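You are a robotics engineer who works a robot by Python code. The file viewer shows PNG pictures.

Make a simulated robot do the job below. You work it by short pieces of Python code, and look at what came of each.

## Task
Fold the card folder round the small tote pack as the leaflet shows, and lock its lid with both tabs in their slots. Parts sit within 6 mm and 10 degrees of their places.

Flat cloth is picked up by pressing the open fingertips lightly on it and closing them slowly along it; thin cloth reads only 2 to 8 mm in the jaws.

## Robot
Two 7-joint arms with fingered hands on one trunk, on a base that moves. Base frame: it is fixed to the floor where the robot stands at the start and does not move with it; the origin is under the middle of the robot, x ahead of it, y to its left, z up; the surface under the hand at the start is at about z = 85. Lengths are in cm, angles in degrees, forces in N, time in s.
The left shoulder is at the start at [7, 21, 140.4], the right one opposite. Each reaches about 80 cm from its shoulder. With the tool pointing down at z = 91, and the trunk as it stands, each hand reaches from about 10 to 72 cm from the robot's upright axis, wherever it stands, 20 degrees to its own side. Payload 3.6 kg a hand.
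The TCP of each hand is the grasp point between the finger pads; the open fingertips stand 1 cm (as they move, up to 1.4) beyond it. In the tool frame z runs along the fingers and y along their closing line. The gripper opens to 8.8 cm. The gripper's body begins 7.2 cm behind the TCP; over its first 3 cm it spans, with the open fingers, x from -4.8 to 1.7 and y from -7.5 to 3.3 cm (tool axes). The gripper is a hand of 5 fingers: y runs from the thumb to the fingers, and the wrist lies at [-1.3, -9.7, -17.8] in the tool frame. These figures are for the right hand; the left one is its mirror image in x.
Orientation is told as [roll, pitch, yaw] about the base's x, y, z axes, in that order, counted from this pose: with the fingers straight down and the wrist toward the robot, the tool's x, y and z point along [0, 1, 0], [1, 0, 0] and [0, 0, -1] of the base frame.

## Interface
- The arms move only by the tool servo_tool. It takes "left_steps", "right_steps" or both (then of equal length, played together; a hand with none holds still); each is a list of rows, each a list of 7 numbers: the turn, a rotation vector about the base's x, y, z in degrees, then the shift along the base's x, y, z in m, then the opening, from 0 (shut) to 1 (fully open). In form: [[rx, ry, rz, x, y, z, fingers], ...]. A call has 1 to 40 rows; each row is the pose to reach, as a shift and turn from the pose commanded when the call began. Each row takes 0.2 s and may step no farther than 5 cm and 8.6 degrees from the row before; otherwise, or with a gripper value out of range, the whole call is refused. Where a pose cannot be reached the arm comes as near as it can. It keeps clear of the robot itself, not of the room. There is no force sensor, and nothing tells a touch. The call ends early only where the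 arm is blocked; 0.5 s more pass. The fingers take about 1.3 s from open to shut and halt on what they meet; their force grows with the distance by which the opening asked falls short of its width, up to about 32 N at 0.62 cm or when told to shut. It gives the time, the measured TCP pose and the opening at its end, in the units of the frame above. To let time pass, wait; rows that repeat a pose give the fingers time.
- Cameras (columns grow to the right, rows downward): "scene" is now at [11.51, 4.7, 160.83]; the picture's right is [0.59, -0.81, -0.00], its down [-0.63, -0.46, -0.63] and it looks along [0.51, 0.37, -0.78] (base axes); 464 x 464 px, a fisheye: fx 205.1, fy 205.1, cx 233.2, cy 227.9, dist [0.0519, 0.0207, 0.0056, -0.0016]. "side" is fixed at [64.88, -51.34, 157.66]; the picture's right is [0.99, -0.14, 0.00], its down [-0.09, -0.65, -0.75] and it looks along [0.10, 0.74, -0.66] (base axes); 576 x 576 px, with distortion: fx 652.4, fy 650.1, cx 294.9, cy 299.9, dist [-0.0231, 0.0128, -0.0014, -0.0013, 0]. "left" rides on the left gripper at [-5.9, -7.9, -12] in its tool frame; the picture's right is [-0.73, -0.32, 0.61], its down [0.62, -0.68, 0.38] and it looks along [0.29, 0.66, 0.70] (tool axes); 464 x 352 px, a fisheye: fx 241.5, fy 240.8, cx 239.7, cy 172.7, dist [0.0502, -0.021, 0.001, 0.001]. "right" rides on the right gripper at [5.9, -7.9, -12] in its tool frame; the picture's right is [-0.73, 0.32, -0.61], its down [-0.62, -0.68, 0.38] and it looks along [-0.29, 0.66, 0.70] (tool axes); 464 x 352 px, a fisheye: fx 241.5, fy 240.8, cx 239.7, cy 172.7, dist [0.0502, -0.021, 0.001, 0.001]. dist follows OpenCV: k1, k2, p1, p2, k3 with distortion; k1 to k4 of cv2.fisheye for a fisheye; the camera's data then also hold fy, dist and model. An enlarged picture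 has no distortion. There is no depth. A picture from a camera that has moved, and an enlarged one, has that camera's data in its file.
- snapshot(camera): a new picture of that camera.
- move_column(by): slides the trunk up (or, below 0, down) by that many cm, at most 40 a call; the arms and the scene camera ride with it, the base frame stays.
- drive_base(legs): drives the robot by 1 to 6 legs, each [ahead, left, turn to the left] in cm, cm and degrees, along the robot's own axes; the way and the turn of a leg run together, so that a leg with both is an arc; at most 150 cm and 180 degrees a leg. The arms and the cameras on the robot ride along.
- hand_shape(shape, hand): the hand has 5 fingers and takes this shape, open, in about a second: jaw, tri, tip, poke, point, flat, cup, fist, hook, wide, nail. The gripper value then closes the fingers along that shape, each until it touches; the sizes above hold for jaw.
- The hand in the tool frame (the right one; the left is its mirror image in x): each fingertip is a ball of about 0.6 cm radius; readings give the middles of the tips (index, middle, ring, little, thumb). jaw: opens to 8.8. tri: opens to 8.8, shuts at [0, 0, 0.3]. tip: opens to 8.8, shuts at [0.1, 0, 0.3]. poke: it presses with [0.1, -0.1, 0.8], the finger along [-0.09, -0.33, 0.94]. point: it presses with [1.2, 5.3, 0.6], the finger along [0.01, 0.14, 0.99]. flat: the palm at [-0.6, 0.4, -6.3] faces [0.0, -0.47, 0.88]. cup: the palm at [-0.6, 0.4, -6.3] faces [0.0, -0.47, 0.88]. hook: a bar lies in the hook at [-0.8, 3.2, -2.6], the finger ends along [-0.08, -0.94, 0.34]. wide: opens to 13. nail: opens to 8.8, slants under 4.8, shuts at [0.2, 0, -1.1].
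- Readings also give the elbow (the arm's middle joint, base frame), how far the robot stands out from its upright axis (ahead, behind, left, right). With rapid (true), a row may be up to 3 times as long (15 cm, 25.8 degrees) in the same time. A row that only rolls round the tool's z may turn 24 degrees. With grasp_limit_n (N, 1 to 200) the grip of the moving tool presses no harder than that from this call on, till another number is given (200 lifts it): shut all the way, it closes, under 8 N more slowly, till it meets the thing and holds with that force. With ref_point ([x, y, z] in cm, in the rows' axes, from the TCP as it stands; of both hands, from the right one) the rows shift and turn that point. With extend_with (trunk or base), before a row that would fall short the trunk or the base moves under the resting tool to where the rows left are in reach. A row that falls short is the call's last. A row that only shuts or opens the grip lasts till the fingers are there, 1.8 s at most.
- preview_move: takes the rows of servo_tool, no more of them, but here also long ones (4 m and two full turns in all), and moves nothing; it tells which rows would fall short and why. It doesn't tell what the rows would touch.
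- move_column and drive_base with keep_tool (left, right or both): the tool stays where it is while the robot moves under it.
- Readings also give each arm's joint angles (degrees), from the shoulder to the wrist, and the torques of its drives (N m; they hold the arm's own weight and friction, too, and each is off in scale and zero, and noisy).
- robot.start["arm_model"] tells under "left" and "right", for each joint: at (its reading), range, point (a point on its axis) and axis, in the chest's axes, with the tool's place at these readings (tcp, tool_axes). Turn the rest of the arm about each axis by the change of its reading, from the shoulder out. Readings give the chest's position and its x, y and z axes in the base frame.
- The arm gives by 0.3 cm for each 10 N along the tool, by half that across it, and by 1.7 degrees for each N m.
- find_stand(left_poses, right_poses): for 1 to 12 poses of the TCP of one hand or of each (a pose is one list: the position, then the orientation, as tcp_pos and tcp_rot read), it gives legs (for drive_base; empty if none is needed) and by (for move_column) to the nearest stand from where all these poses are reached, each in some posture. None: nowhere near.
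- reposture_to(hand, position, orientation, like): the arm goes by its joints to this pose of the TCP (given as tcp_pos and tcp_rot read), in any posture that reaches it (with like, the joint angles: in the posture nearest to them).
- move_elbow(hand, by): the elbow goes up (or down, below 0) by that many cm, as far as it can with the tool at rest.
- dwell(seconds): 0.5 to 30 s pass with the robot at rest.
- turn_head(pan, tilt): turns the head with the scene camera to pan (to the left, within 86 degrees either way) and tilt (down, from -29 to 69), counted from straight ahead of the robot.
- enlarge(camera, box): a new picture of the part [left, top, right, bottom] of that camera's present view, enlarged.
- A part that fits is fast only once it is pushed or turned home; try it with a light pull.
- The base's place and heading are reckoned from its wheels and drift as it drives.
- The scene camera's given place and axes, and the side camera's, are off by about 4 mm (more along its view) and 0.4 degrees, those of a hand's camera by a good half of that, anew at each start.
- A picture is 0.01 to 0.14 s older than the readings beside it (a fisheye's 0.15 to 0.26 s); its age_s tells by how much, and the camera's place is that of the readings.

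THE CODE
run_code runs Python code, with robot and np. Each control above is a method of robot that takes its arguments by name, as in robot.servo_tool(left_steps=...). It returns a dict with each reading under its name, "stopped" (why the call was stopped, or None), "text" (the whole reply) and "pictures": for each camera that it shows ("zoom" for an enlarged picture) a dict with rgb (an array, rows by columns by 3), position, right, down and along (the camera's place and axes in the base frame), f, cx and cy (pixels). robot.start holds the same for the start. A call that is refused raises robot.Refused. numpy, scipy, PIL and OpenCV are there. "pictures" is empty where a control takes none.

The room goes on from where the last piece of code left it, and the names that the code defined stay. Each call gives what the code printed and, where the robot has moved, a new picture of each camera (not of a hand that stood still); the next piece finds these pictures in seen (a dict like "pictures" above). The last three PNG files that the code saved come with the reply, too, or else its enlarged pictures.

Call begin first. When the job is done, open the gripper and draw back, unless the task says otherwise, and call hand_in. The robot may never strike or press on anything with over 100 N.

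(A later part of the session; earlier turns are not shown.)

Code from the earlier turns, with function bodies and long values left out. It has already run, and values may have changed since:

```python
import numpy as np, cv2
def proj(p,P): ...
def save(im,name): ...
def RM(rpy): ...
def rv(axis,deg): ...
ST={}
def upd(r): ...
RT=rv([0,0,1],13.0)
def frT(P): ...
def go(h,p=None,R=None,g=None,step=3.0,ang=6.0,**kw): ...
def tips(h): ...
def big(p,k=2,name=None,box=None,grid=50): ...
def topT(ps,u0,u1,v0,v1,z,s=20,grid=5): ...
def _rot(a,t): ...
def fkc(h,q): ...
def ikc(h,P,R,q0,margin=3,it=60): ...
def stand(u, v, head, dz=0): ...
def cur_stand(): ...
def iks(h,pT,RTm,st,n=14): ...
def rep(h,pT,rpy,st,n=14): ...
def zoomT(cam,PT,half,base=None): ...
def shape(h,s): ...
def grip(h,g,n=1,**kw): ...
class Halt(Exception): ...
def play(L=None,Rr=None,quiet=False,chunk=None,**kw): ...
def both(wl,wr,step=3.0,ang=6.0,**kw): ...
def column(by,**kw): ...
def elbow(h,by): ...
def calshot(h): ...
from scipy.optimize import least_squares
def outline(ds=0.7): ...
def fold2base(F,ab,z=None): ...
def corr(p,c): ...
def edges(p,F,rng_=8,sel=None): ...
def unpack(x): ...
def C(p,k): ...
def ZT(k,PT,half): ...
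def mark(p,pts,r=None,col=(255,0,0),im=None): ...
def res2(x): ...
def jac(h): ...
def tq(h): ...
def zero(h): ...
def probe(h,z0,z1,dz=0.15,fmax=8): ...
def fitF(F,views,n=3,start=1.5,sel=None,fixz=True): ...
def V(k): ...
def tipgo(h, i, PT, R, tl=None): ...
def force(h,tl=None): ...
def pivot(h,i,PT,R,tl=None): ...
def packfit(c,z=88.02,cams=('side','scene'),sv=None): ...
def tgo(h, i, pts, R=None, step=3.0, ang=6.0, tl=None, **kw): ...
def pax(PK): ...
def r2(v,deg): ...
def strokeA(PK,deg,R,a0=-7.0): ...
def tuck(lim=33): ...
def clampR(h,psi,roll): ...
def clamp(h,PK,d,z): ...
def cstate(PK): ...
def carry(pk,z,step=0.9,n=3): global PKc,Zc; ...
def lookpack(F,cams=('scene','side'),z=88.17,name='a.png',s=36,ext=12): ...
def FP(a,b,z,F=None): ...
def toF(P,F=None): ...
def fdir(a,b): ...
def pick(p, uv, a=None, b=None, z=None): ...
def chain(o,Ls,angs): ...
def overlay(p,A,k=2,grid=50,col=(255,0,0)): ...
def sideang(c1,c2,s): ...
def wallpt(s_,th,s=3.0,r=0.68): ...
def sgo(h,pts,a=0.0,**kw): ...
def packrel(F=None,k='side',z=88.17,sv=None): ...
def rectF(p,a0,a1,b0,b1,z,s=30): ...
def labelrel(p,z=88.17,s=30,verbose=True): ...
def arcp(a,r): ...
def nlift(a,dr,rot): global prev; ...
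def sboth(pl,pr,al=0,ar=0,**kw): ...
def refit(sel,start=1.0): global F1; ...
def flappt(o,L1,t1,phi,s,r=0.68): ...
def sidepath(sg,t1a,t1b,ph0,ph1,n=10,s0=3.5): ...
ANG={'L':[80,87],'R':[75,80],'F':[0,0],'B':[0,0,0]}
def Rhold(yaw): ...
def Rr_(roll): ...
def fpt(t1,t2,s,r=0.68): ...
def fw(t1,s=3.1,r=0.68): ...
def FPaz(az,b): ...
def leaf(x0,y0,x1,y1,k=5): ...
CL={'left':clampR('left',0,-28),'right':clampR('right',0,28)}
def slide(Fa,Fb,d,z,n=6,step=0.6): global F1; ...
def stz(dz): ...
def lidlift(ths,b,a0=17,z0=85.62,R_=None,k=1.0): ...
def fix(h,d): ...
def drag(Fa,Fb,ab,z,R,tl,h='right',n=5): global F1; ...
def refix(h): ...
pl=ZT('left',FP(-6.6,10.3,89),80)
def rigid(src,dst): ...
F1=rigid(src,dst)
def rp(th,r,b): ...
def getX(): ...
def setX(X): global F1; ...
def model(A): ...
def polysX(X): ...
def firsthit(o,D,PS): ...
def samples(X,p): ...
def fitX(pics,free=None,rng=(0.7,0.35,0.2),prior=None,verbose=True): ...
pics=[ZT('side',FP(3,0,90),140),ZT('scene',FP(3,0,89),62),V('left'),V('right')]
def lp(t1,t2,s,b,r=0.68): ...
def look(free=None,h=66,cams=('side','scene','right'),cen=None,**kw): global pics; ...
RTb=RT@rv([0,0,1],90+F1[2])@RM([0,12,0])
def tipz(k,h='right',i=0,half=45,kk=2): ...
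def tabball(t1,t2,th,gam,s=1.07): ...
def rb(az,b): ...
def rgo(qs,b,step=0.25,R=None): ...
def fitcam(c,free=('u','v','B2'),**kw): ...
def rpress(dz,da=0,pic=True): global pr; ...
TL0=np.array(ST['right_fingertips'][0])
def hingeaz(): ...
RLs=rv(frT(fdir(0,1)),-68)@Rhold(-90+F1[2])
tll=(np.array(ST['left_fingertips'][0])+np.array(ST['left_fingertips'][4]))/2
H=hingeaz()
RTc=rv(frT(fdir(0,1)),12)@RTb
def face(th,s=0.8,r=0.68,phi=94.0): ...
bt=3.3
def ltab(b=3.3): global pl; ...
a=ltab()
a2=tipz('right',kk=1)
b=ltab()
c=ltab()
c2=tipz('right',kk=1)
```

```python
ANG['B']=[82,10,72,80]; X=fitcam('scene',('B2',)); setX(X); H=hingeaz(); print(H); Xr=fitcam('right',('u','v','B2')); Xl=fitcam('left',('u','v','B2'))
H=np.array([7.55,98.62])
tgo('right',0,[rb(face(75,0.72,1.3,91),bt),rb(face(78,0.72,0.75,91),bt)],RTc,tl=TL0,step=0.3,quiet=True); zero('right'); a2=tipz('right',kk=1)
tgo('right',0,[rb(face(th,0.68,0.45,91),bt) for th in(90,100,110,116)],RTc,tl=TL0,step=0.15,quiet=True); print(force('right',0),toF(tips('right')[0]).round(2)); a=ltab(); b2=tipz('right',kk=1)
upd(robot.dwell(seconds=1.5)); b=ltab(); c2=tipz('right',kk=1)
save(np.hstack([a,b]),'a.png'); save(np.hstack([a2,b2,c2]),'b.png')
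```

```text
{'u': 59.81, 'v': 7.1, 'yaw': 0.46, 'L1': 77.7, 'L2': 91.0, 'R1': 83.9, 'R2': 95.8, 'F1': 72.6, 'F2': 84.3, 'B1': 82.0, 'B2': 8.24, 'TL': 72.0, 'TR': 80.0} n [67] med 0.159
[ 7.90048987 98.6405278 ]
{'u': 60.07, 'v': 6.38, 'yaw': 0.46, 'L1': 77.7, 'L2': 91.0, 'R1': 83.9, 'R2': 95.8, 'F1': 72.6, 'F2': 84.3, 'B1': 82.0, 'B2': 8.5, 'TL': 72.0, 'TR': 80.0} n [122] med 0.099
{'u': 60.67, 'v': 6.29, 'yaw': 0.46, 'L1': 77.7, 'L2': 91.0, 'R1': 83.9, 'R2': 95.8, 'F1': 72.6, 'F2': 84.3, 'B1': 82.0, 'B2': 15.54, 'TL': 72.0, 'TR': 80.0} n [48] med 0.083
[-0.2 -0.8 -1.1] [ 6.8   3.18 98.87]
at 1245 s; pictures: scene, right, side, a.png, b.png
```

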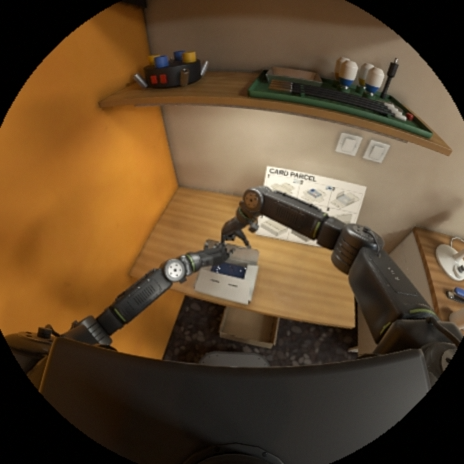

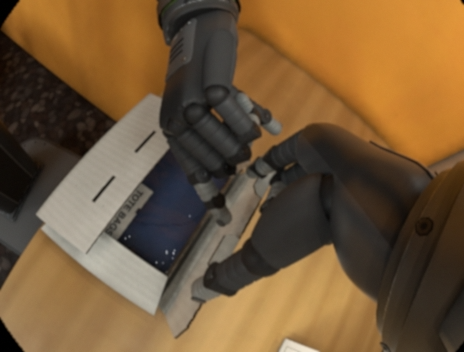

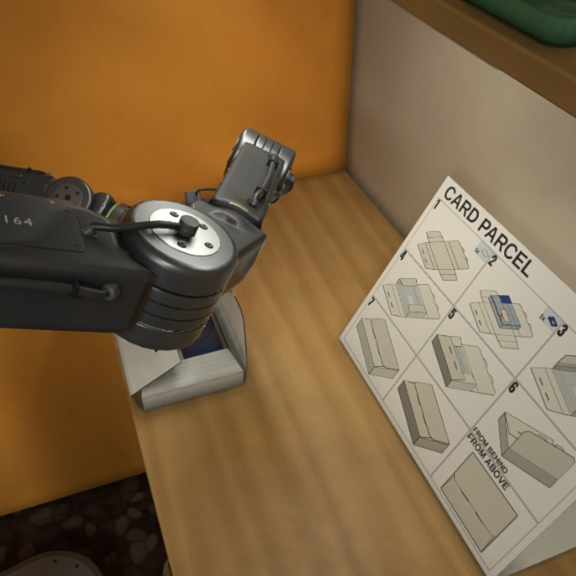

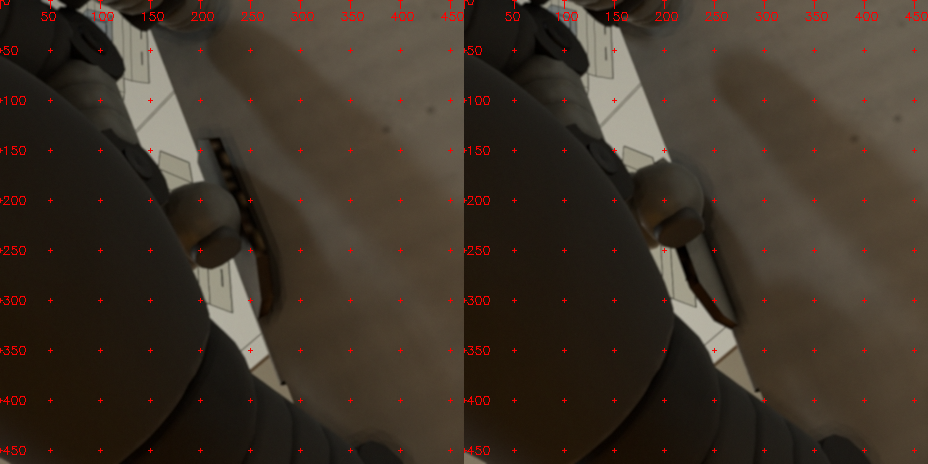

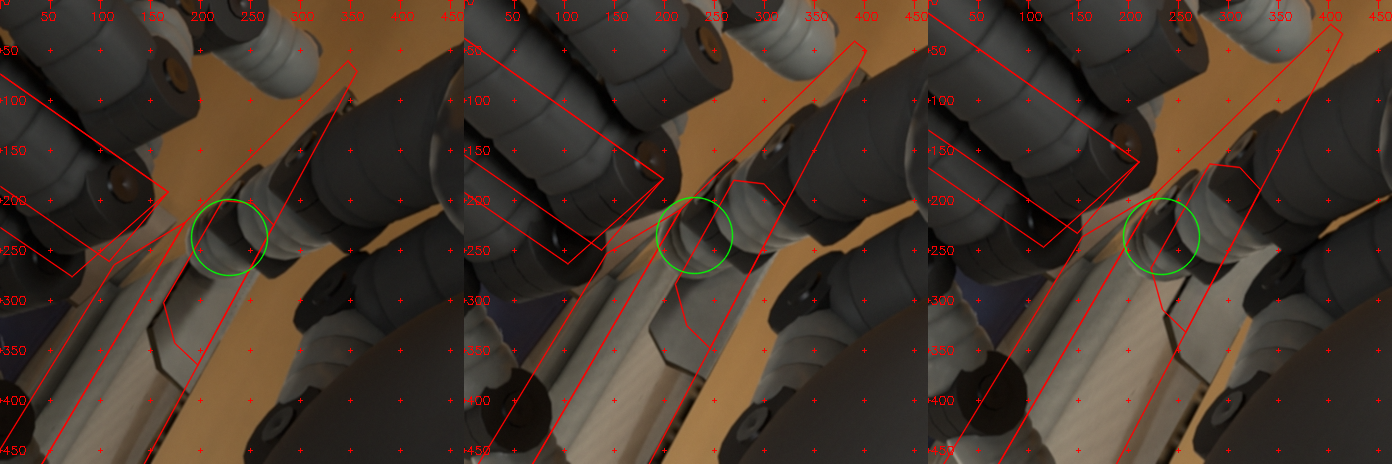

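```python
tgo('right',0,[FP(6.7,3.3,100),FP(8,3.3,102.5)],RTc,tl=TL0,step=1)
tgo('left',0,[FP(2,4.0,98),FP(0,5,101)],RLs,tl=tll)
RP=clampR('left',F1[2],-35)[0]
go('left',FP(3,8,104),RP,0.35)
RR=rv([0,0,1],F1[2])@CL['right'][0]
go('right',FP(8,-14,103)); go('right',FP(-4,-22,95),RR); elbow('right',-12)
ANG['B']=[80,10,75,80]; look(cams=('side','scene'),rng=(1.5,0.8,0.4,0.25))
ps=ZT('side',FP(7.5,0,98.5),48); save(overlay(ps,ANG,2),'a.png'); save(overlay(pics[0],ANG,2),'b.png')
```

```text
right T [ 68.13   5.77 103.81] err [0.09 0.06 0.13] 0.4deg gap 7.94 elbowT [ 56.9 -23.9 126.4] q [65.8, 14.1, -78.5, 65.5, 89.3, -69.2, -31.4]
left T [ 59.57  12.24 101.17] err [-0.08  0.22  0.13] 0.3deg gap 8.3 elbowT [ 16.9  33.7 113.2] q [-4.4, 38.7, -32.2, 113.4, 66.5, -18.0, -115.5]
left T [ 62.55  15.12 104.14] err [-0.2  -0.01  0.14] 0.4deg gap 2.69 elbowT [ 24.3  27.2 110. ] q [7.3, 19.8, -9.2, 108.5, 48.6, -68.7, 16.0]
right T [ 67.88  -6.96 103.06] err [-0.04 -0.12  0.06] 0.4deg gap 7.94 elbowT [ 55.  -35.4 126.7] q [61.8, 35.3, -76.8, 82.2, 92.0, -69.5, -36.5]
right T [ 56.03 -14.93  95.14] err [0.04 0.01 0.14] 0.2deg gap 7.94 elbowT [ 34.  -49.5 119.9] q [-5.4, 56.8, -46.2, 124.1, -6.2, -42.4, 97.1]
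right T [ 55.96 -14.78  95.16] err [-0.03  0.15  0.16] 0.2deg gap 7.94 elbowT [ 17.9 -31.5 110. ] q [-28.4, 7.9, 0.7, 124.1, 22.0, -51.9, 20.4]
{'u': 60.04, 'v': 7.08, 'yaw': -0.99, 'L1': 78.79, 'L2': 88.55, 'R1': 78.71, 'R2': 86.03, 'F1': 73.07, 'F2': 83.86, 'B1': 81.77, 'B2': 7.01, 'TL': 78.68, 'TR': 80.0} n [130, 139] med 0.015
at 1271 s; pictures: scene, right, left, side, a.png, b.png
```

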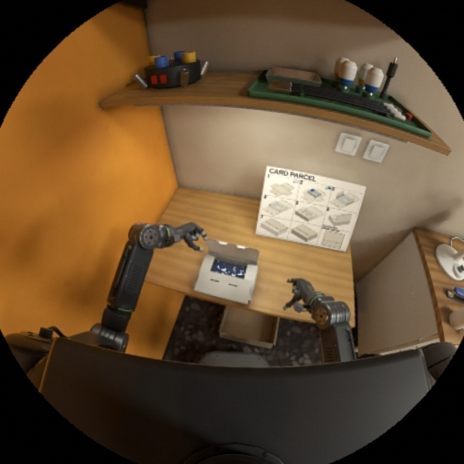

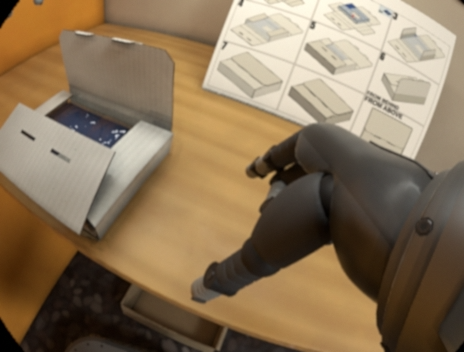

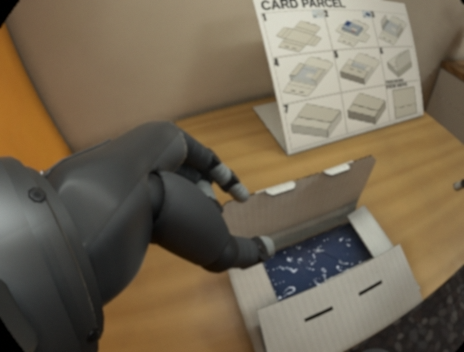

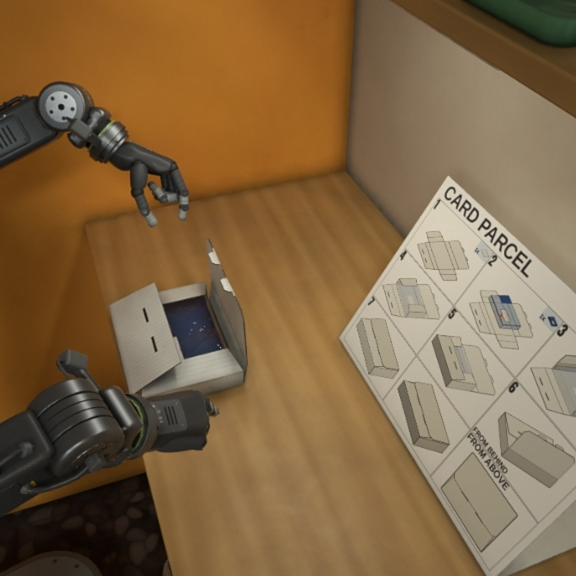

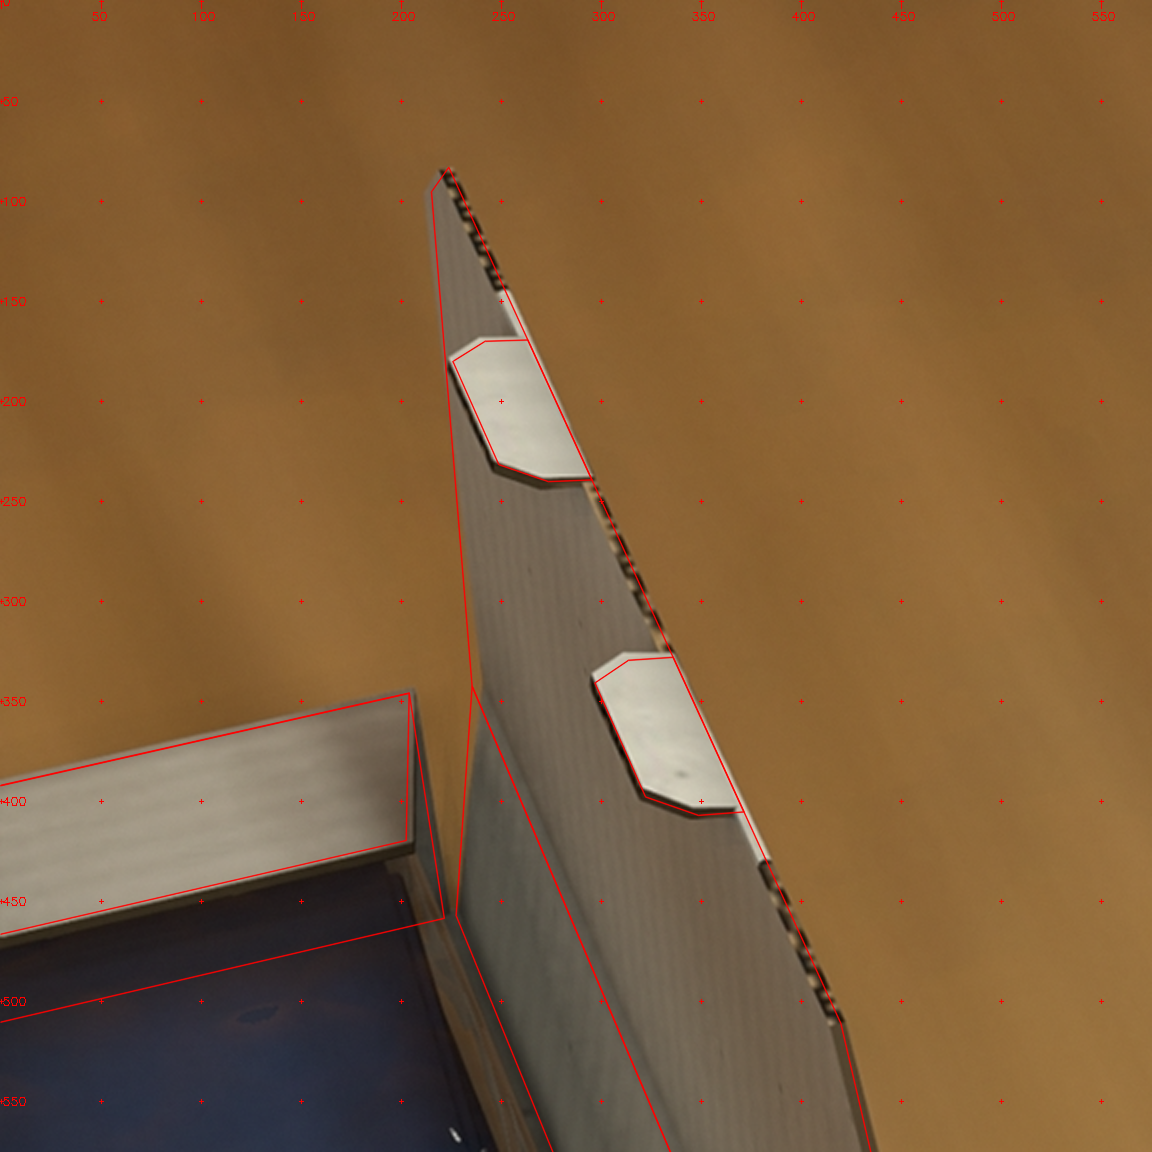

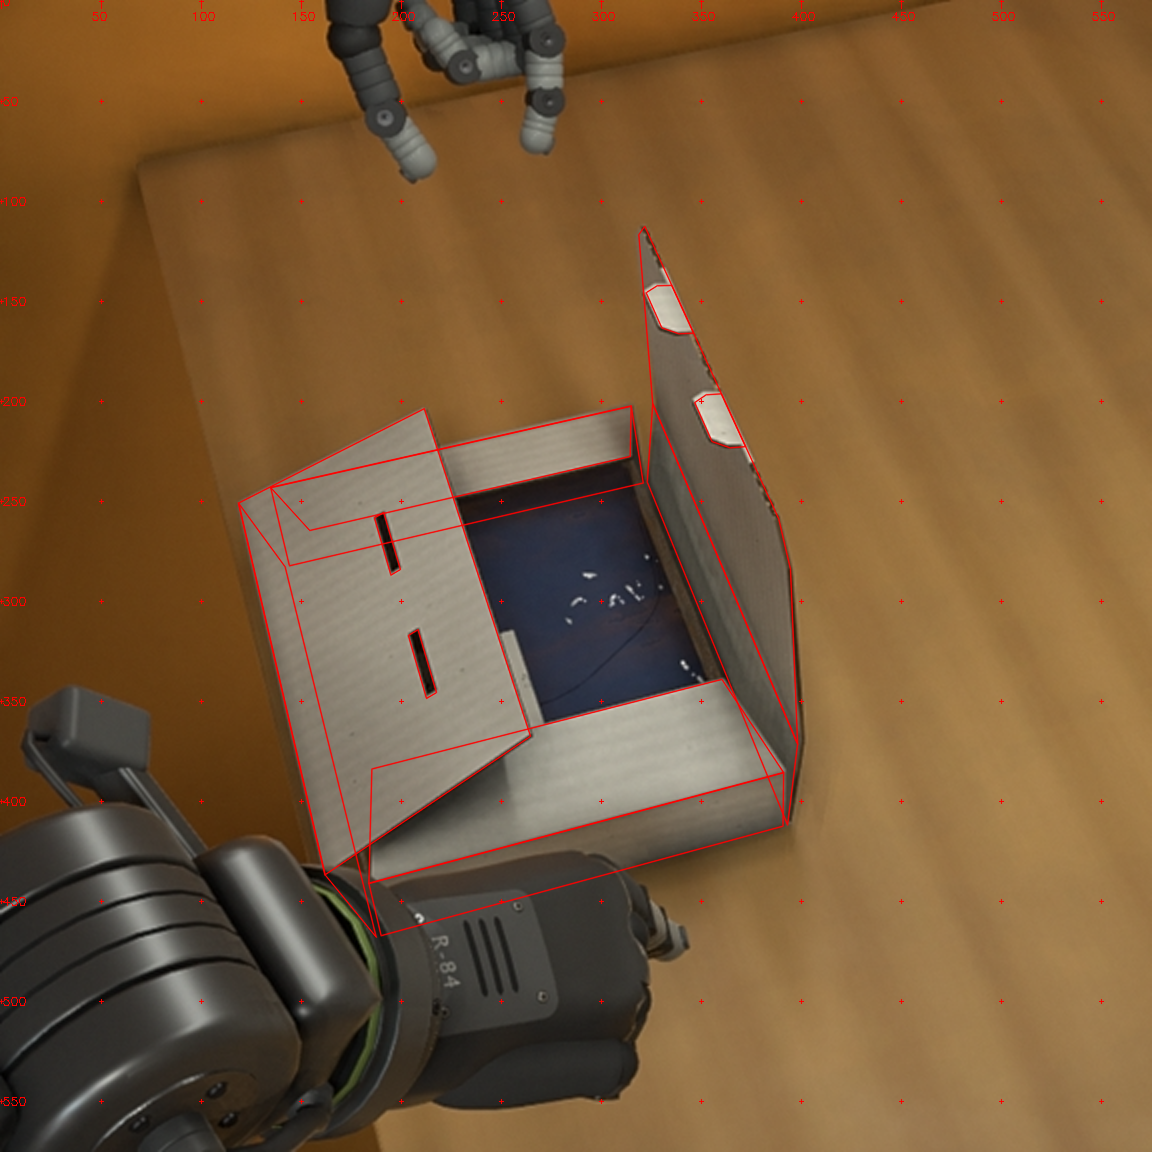

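```python
ANG['B']=[79.8,9.8,78,78]; H=hingeaz(); print(H)
RP=clampR('left',F1[2],-35)[0]
tlp=np.array([0,0,0.3])
tgo('left',0,[FP(H[0],9,103),FP(H[0],7.4,97.6)],RP,tl=tlp,step=1.5); print([toF(t).round(2) for t in tips('left')])
go('left',None,None,0.0,grasp_limit_n=20); upd(robot.dwell(seconds=0.5)); print(ST['left_finger_gap'],[toF(t).round(2) for t in tips('left')])
look(['u','v','yaw','B1','B2'],cams=('side','scene')); H=hingeaz(); print(H)
ps=ZT('side',FP(7.5,2,98.5),48); save(overlay(ps,ANG,2),'a.png'); save(overlay(ZT('left',FP(8,2,98.6),80),ANG,2),'b.png')
```

```text
[ 8.15351517 98.6157607 ]
left T [68.35 14.55 98.08] err [0.03 0.04 0.23] 0.1deg gap 2.69 elbowT [ 29.1  25.1 110.4] q [15.7, 14.8, -13.4, 85.8, 50.8, -58.8, 3.9]
[array([10.3 ,  7.41, 97.81]), array([  7.81,  10.38, 100.84]), array([  7.48,  12.08, 100.74]), array([  7.45,  12.99, 100.55]), array([ 6.13,  7.41, 97.81])]
left T [68.35 14.57 98.07] err [0.03 0.06 0.22] 0.2deg gap 0.0 elbowT [ 29.1  25.1 110.4] q [15.7, 14.8, -13.4, 85.8, 50.8, -58.8, 3.9]
0.0 [array([ 8.45,  7.4 , 97.87]), array([  7.76,  10.91, 101.5 ]), array([  7.54,  12.31, 101.09]), array([  7.53,  13.38, 101.08]), array([ 7.56,  7.53, 97.98])]
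{'u': 60.01, 'v': 7.15, 'yaw': -0.84, 'L1': 78.8, 'L2': 88.5, 'R1': 78.7, 'R2': 86.0, 'F1': 73.1, 'F2': 83.9, 'B1': 82.42, 'B2': 7.38, 'TL': 78.0, 'TR': 78.0} n [125, 134] med 0.018
[ 7.93879957 98.64436506]
at 1281 s; pictures: scene, left, side, a.png, b.png
```

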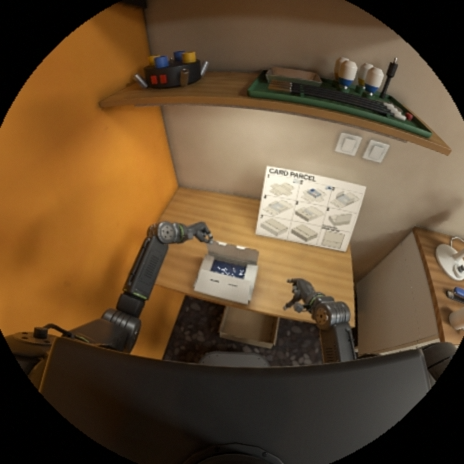

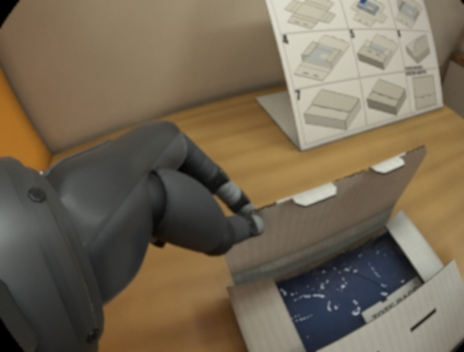

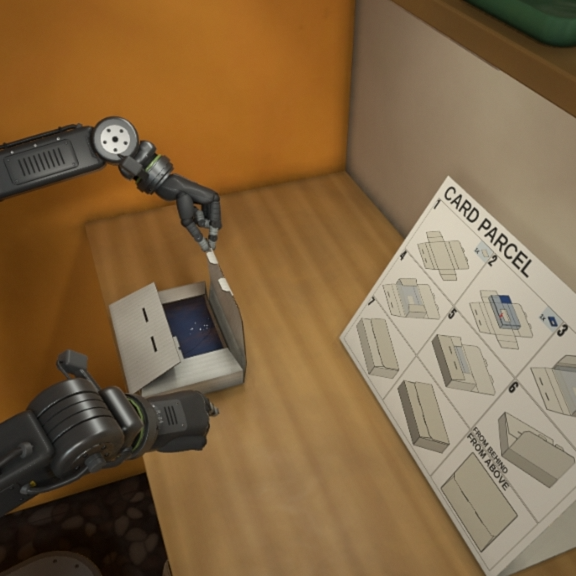

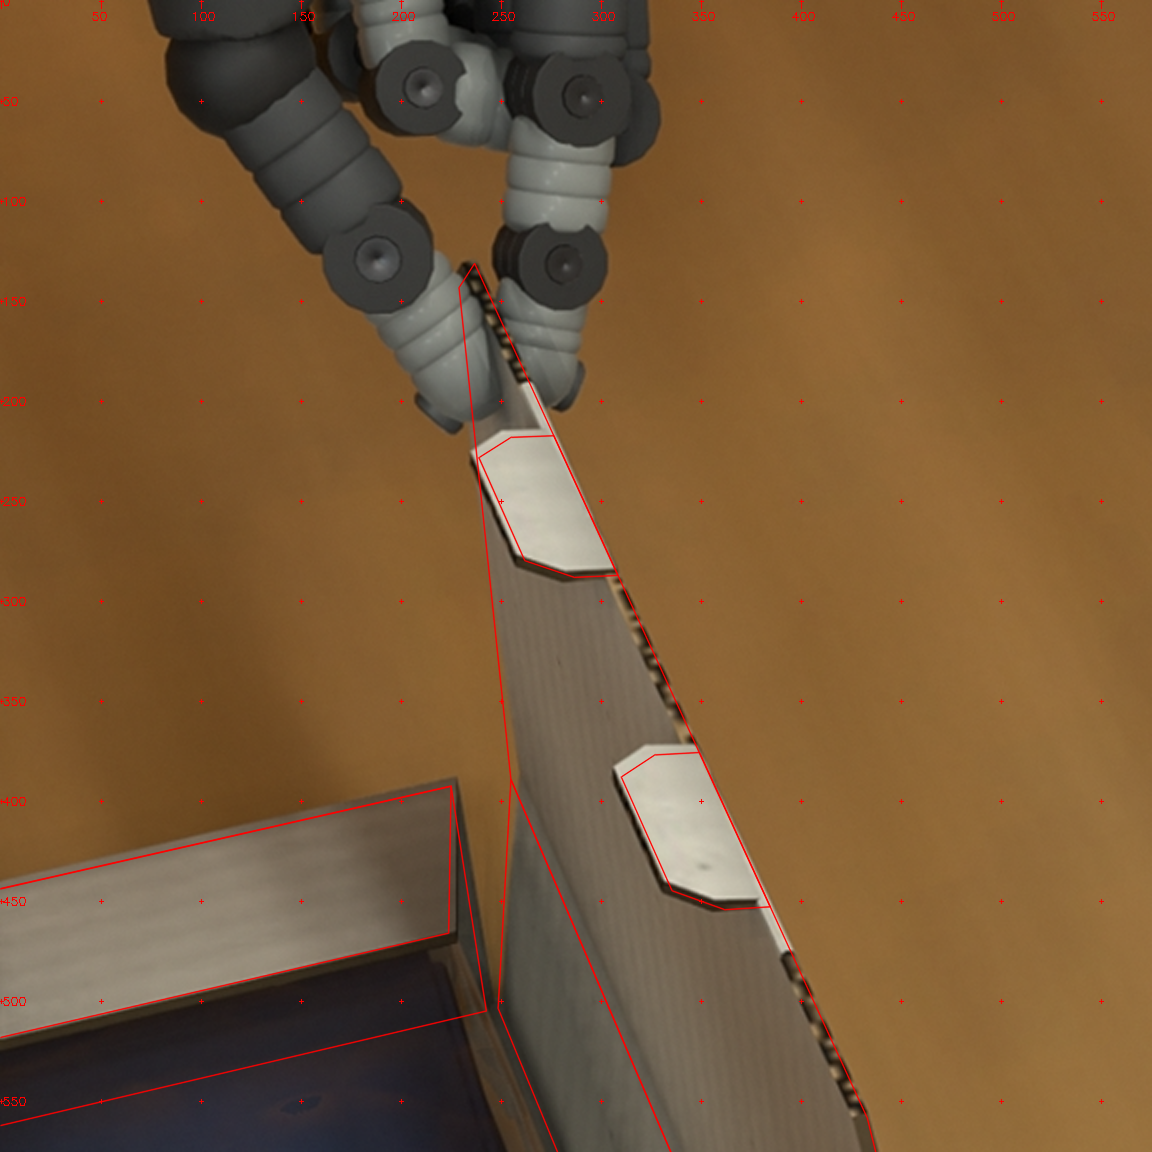

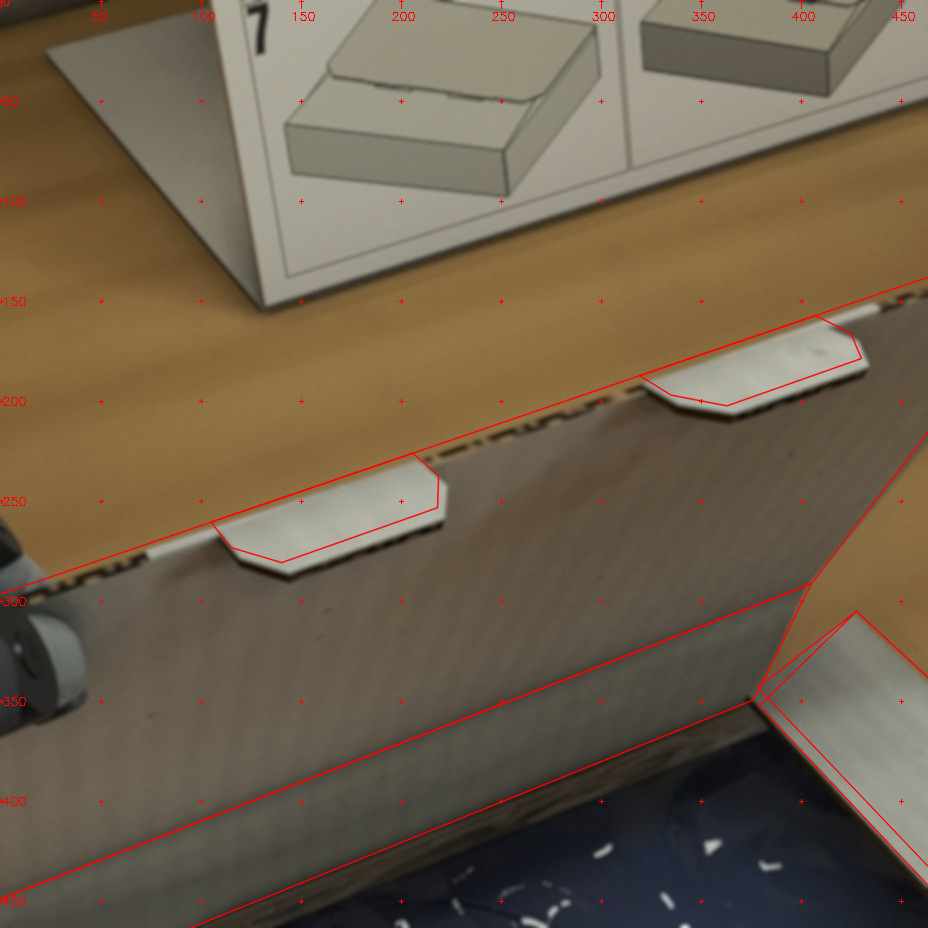

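```python
RTb=RT@rv([0,0,1],90+F1[2])@RM([0,8,0]); H=np.array([8.0,98.62]); bt=2.9
go('right',FP(4,-16,103)); go('right',FP(9,-12,104),RTb)
grip('right',0.8); grip('right',1.0); TL0=np.array(ST['right_fingertips'][0]); print(TL0)
tgo('right',0,[FP(7.3,bt,102.5)],RTb,tl=TL0); refix('right')
tgo('right',0,[FP(7.3,bt,100.0)],RTb,tl=TL0,step=1); zero('right')
def lt(half=60,b=1.5):
    global pl
    pl=ZT('left',FP(H[0]-0.5,b,98.6),half); return big(pl,1,grid=50)
a=lt(); a2=tipz('right',kk=1)
tgo('right',0,[FP(7.3,bt,98.8)],RTb,tl=TL0,step=0.2,quiet=True); print(force('right',0),toF(tips('right')[0]).round(2)); b=lt(); b2=tipz('right',kk=1)
save(np.hstack([a,b]),'a.png'); save(np.hstack([a2,b2]),'b.png'); save(big(ZT('left',FP(7.5,3.3,98.6),39),2,grid=25),'c.png')
```

```text
right T [ 63.82  -8.63 103.17] err [0.04 0.28 0.17] 0.2deg gap 7.94 elbowT [ 29.8 -31.8 108.3] q [-5.5, 14.1, -12.2, 124.4, 13.9, -69.6, 40.8]
right T [ 68.97  -4.96 104.06] err [0.14 0.02 0.06] 0.2deg gap 7.94 elbowT [ 52.7 -35.7 122.3] q [50.1, 34.4, -60.2, 91.6, 73.0, -69.8, -32.3]
[-0.02  4.87  0.22]
right T [ 67.03   5.39 103.47] err [-0.23  0.24  0.07] 0.3deg gap 8.23 elbowT [ 54.2 -27.4 121.2] q [52.8, 18.9, -64.3, 83.9, 64.9, -69.5, -24.1]
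fixed right [-0.23  0.24  0.07]
right T [ 67.46   4.95 100.96] err [ 0.2  -0.2   0.06] 0.3deg gap 8.23 elbowT [ 53.7 -27.5 120.4] q [50.9, 18.6, -64.7, 80.4, 64.5, -66.7, -27.3]
[ 1.2  1.9 -6.2] [ 7.53  2.68 99.  ]
at 1300 s; pictures: scene, right, side, a.png, b.png, c.png
```

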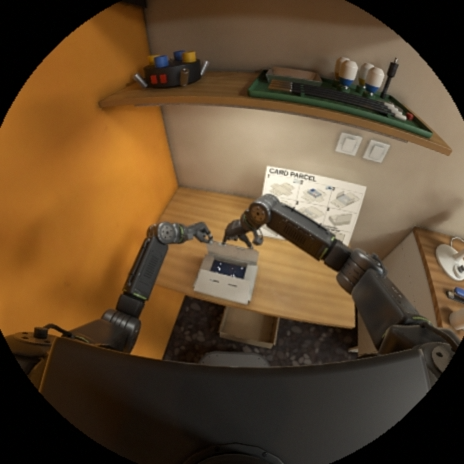

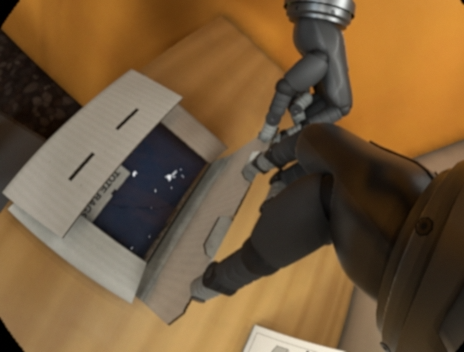

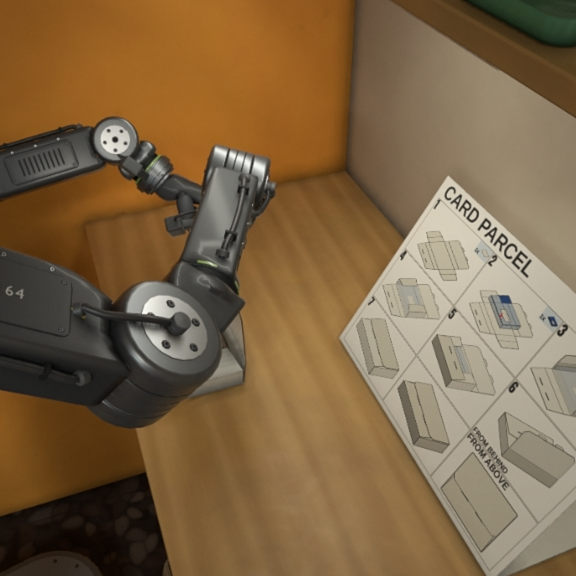

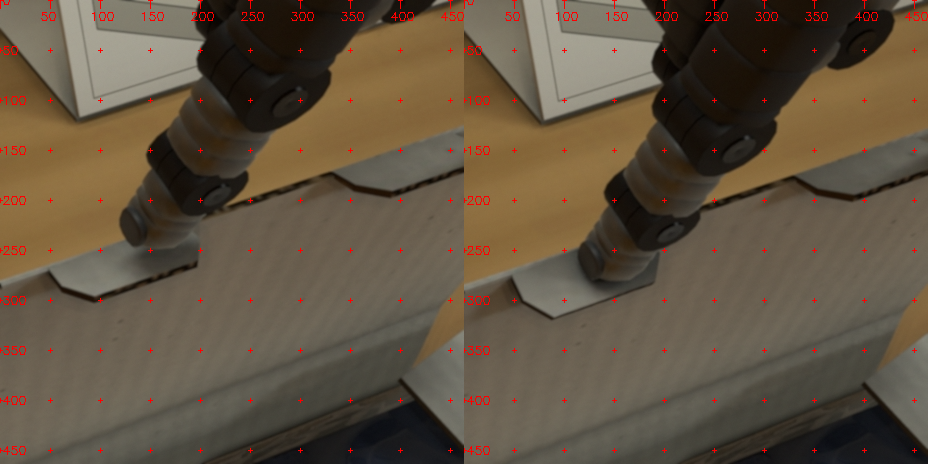

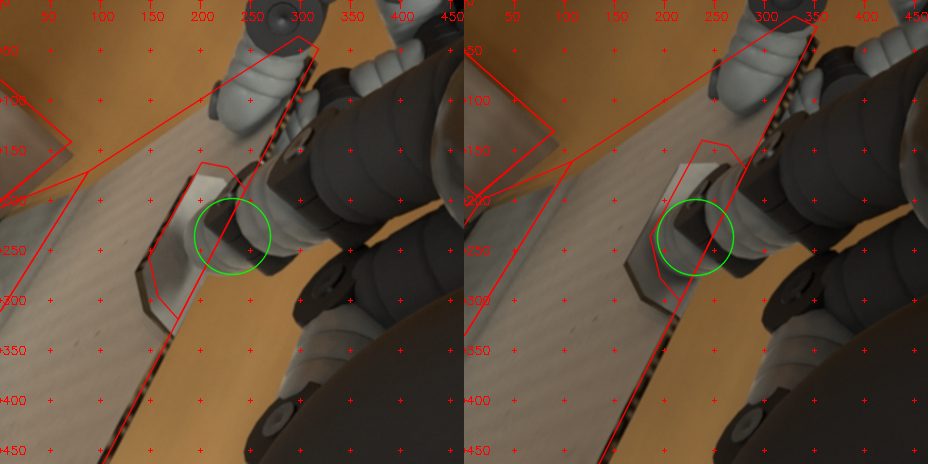

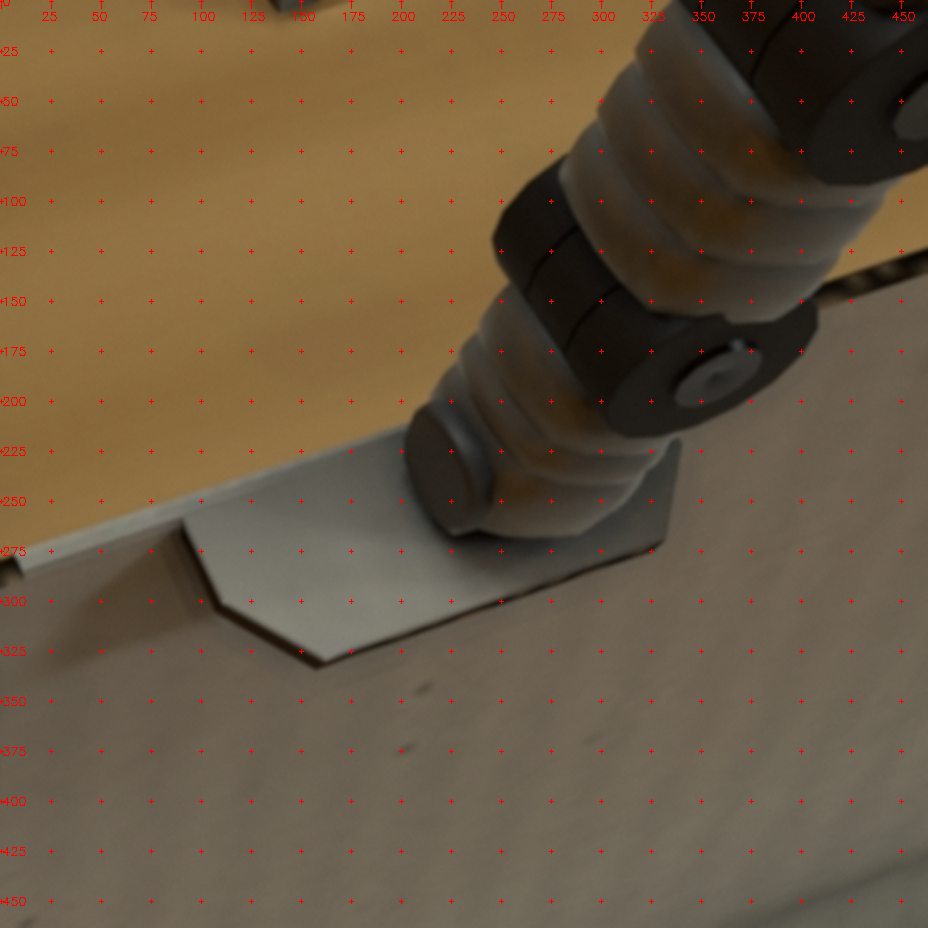

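```python
def tabang(p,pts,sg=1,phi=None,show=True):
    # pts: pixels of the outer-face corners, from the +b side: hinge, shoulder, tip, tip, shoulder, hinge (None to skip)
    phi=sum(ANG['B'][:2]) if phi is None else phi; bs=[4.81,4.81,4.4,2.2,1.81,1.81] if sg>0 else [-1.81,-1.81,-2.2,-4.4,-4.81,-4.81]; ss=[0.0,0.55,1.07,1.07,0.55,0.0]
    Hh=hingeaz()
    def res(x):
        t=np.radians(phi+x[0]); d=np.array([np.cos(t),np.sin(t)]); n=np.array([d[1],-d[0]]); r=[]
        for q,s,b in zip(pts,ss,bs):
            if q is None: continue
            az=Hh+s*d+0.075*n; r+=list(proj(p,frT(FP(az[0],b,az[1]))[None])[0]+x[1:]-q)
        return r
    r=least_squares(res,[90,0,0]); print('tab',r.x.round(1),'res',np.round(r.fun,1)); return r.x[0]
p=ZT('left',FP(7.5,3.3,98.6),39); tabang(p,[(92,259),(110,300),(163,329),(332,269),(341,219),None])
upd(robot.dwell(seconds=3))
tgo('right',0,[FP(7.3,bt,99.6),FP(7.6,bt-1,101.5)],RTb,tl=TL0,step=0.4,quiet=True); upd(robot.dwell(seconds=2))
pa=ZT('left',FP(7.5,3.3,98.6),39); pb=ZT('left',FP(7.5,-3.3,98.6),39); save(big(pa,2,grid=25),'a.png'); save(big(pb,2,grid=25),'b.png')
```

```text
tab [110.3   3.4  20.1] res [-2.  -2.6  0.2 -0.1 -0.3  1.5  1.9  0.7  0.2  0.5]
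at 1308 s; pictures: scene, right, side, a.png, b.png
```

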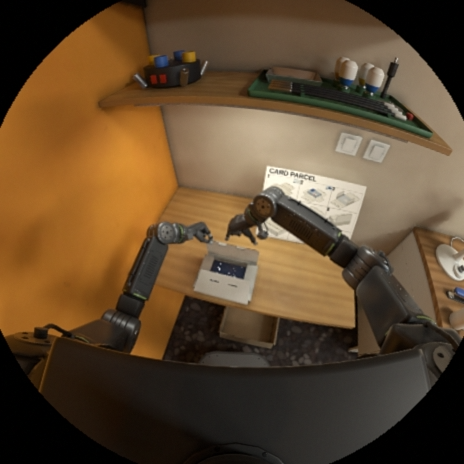

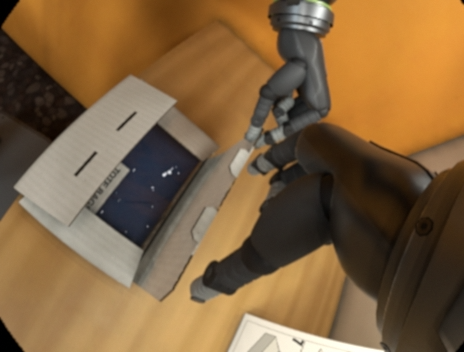

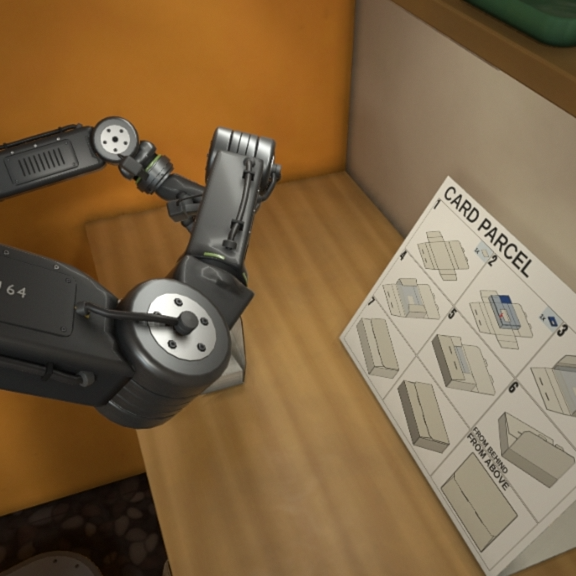

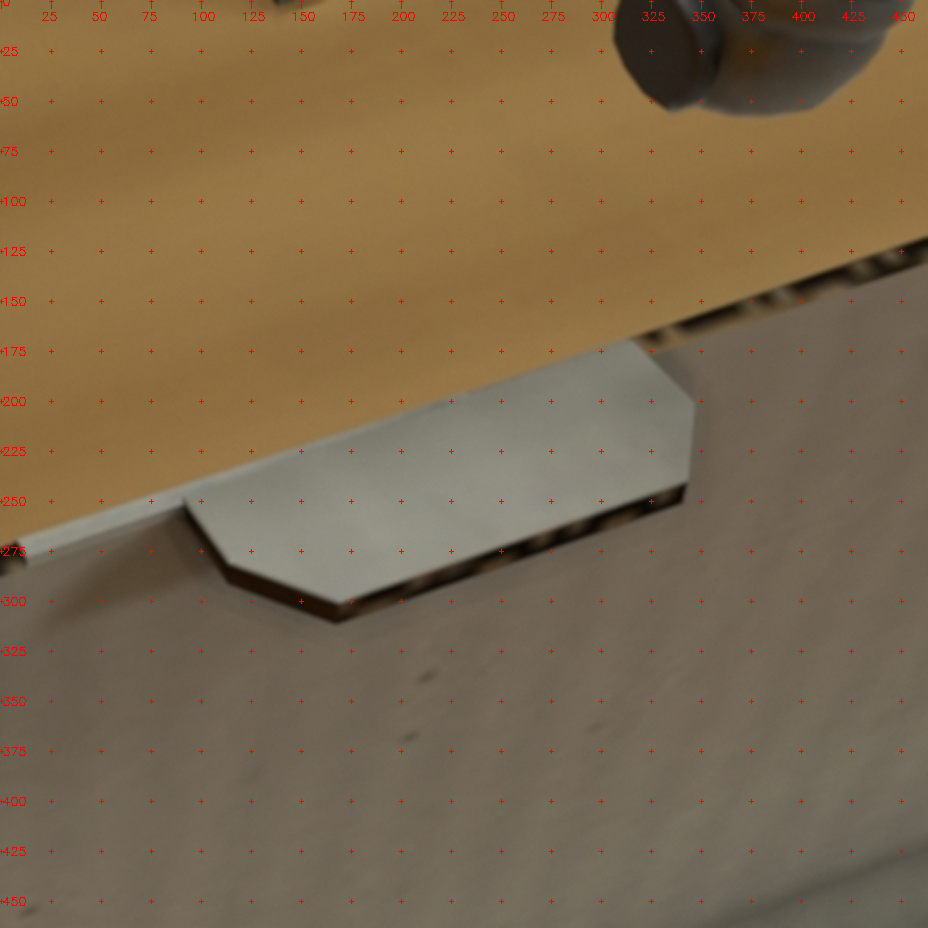

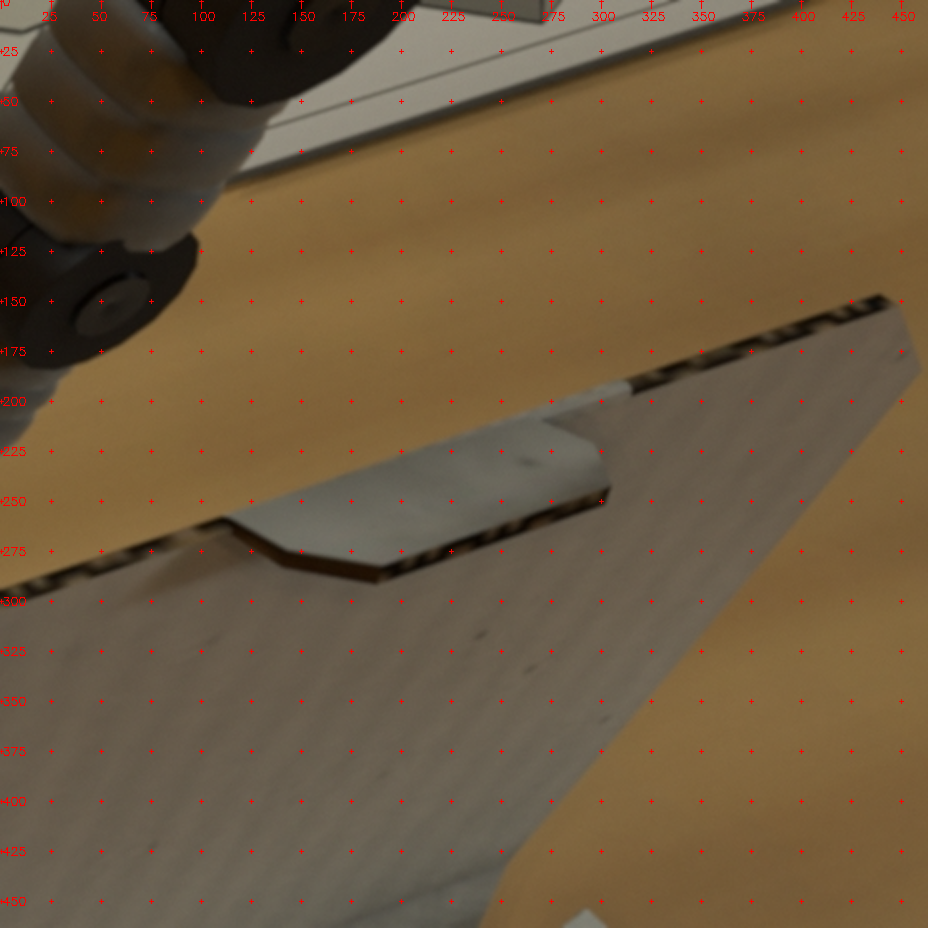

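```python
tabang(pa,[(92,247),(116,281),(171,300),(343,240),(347,200),(314,168)]); tabang(pb,[(111,257),(143,275),(190,282),(304,243),(296,221),None],-1)
bt=-3.5
tgo('right',0,[FP(7.3,bt,101.5),FP(7.3,bt,100.0)],RTb,tl=TL0,step=1.5); zero('right'); a2=tipz('right',kk=1)
tgo('right',0,[FP(7.3,bt,98.8)],RTb,tl=TL0,step=0.2,quiet=True); print(force('right',0),toF(tips('right')[0]).round(2)); b2=tipz('right',kk=1)
pb=ZT('left',FP(7.5,-3.3,98.6),39)
upd(robot.dwell(seconds=2)); c2=tipz('right',kk=1)
save(np.hstack([a2,b2,c2]),'a.png'); save(big(pb,2,grid=25),'b.png')
```

```text
tab [85.9  6.2 15.3] res [-1.6 -0.3 -2.5 -1.  -1.   1.3  1.7 -0.3 -0.6 -0.8  4.   1.1]
tab [77.1  2.5 13.6] res [ 3.3  1.  -1.7 -1.  -0.7  0.7  0.3 -0.7 -1.2 -0.1]
right T [ 67.34  -1.41 101.04] err [ 0.17 -0.17  0.14] 0.2deg gap 8.65 elbowT [ 52.9 -33.2 120.8] q [48.3, 29.3, -63.4, 89.2, 68.0, -66.3, -29.4]
[ 0.7  0.6 -3.3] [ 7.54 -3.8  98.96]
at 1313 s; pictures: scene, right, side, a.png, b.png
```

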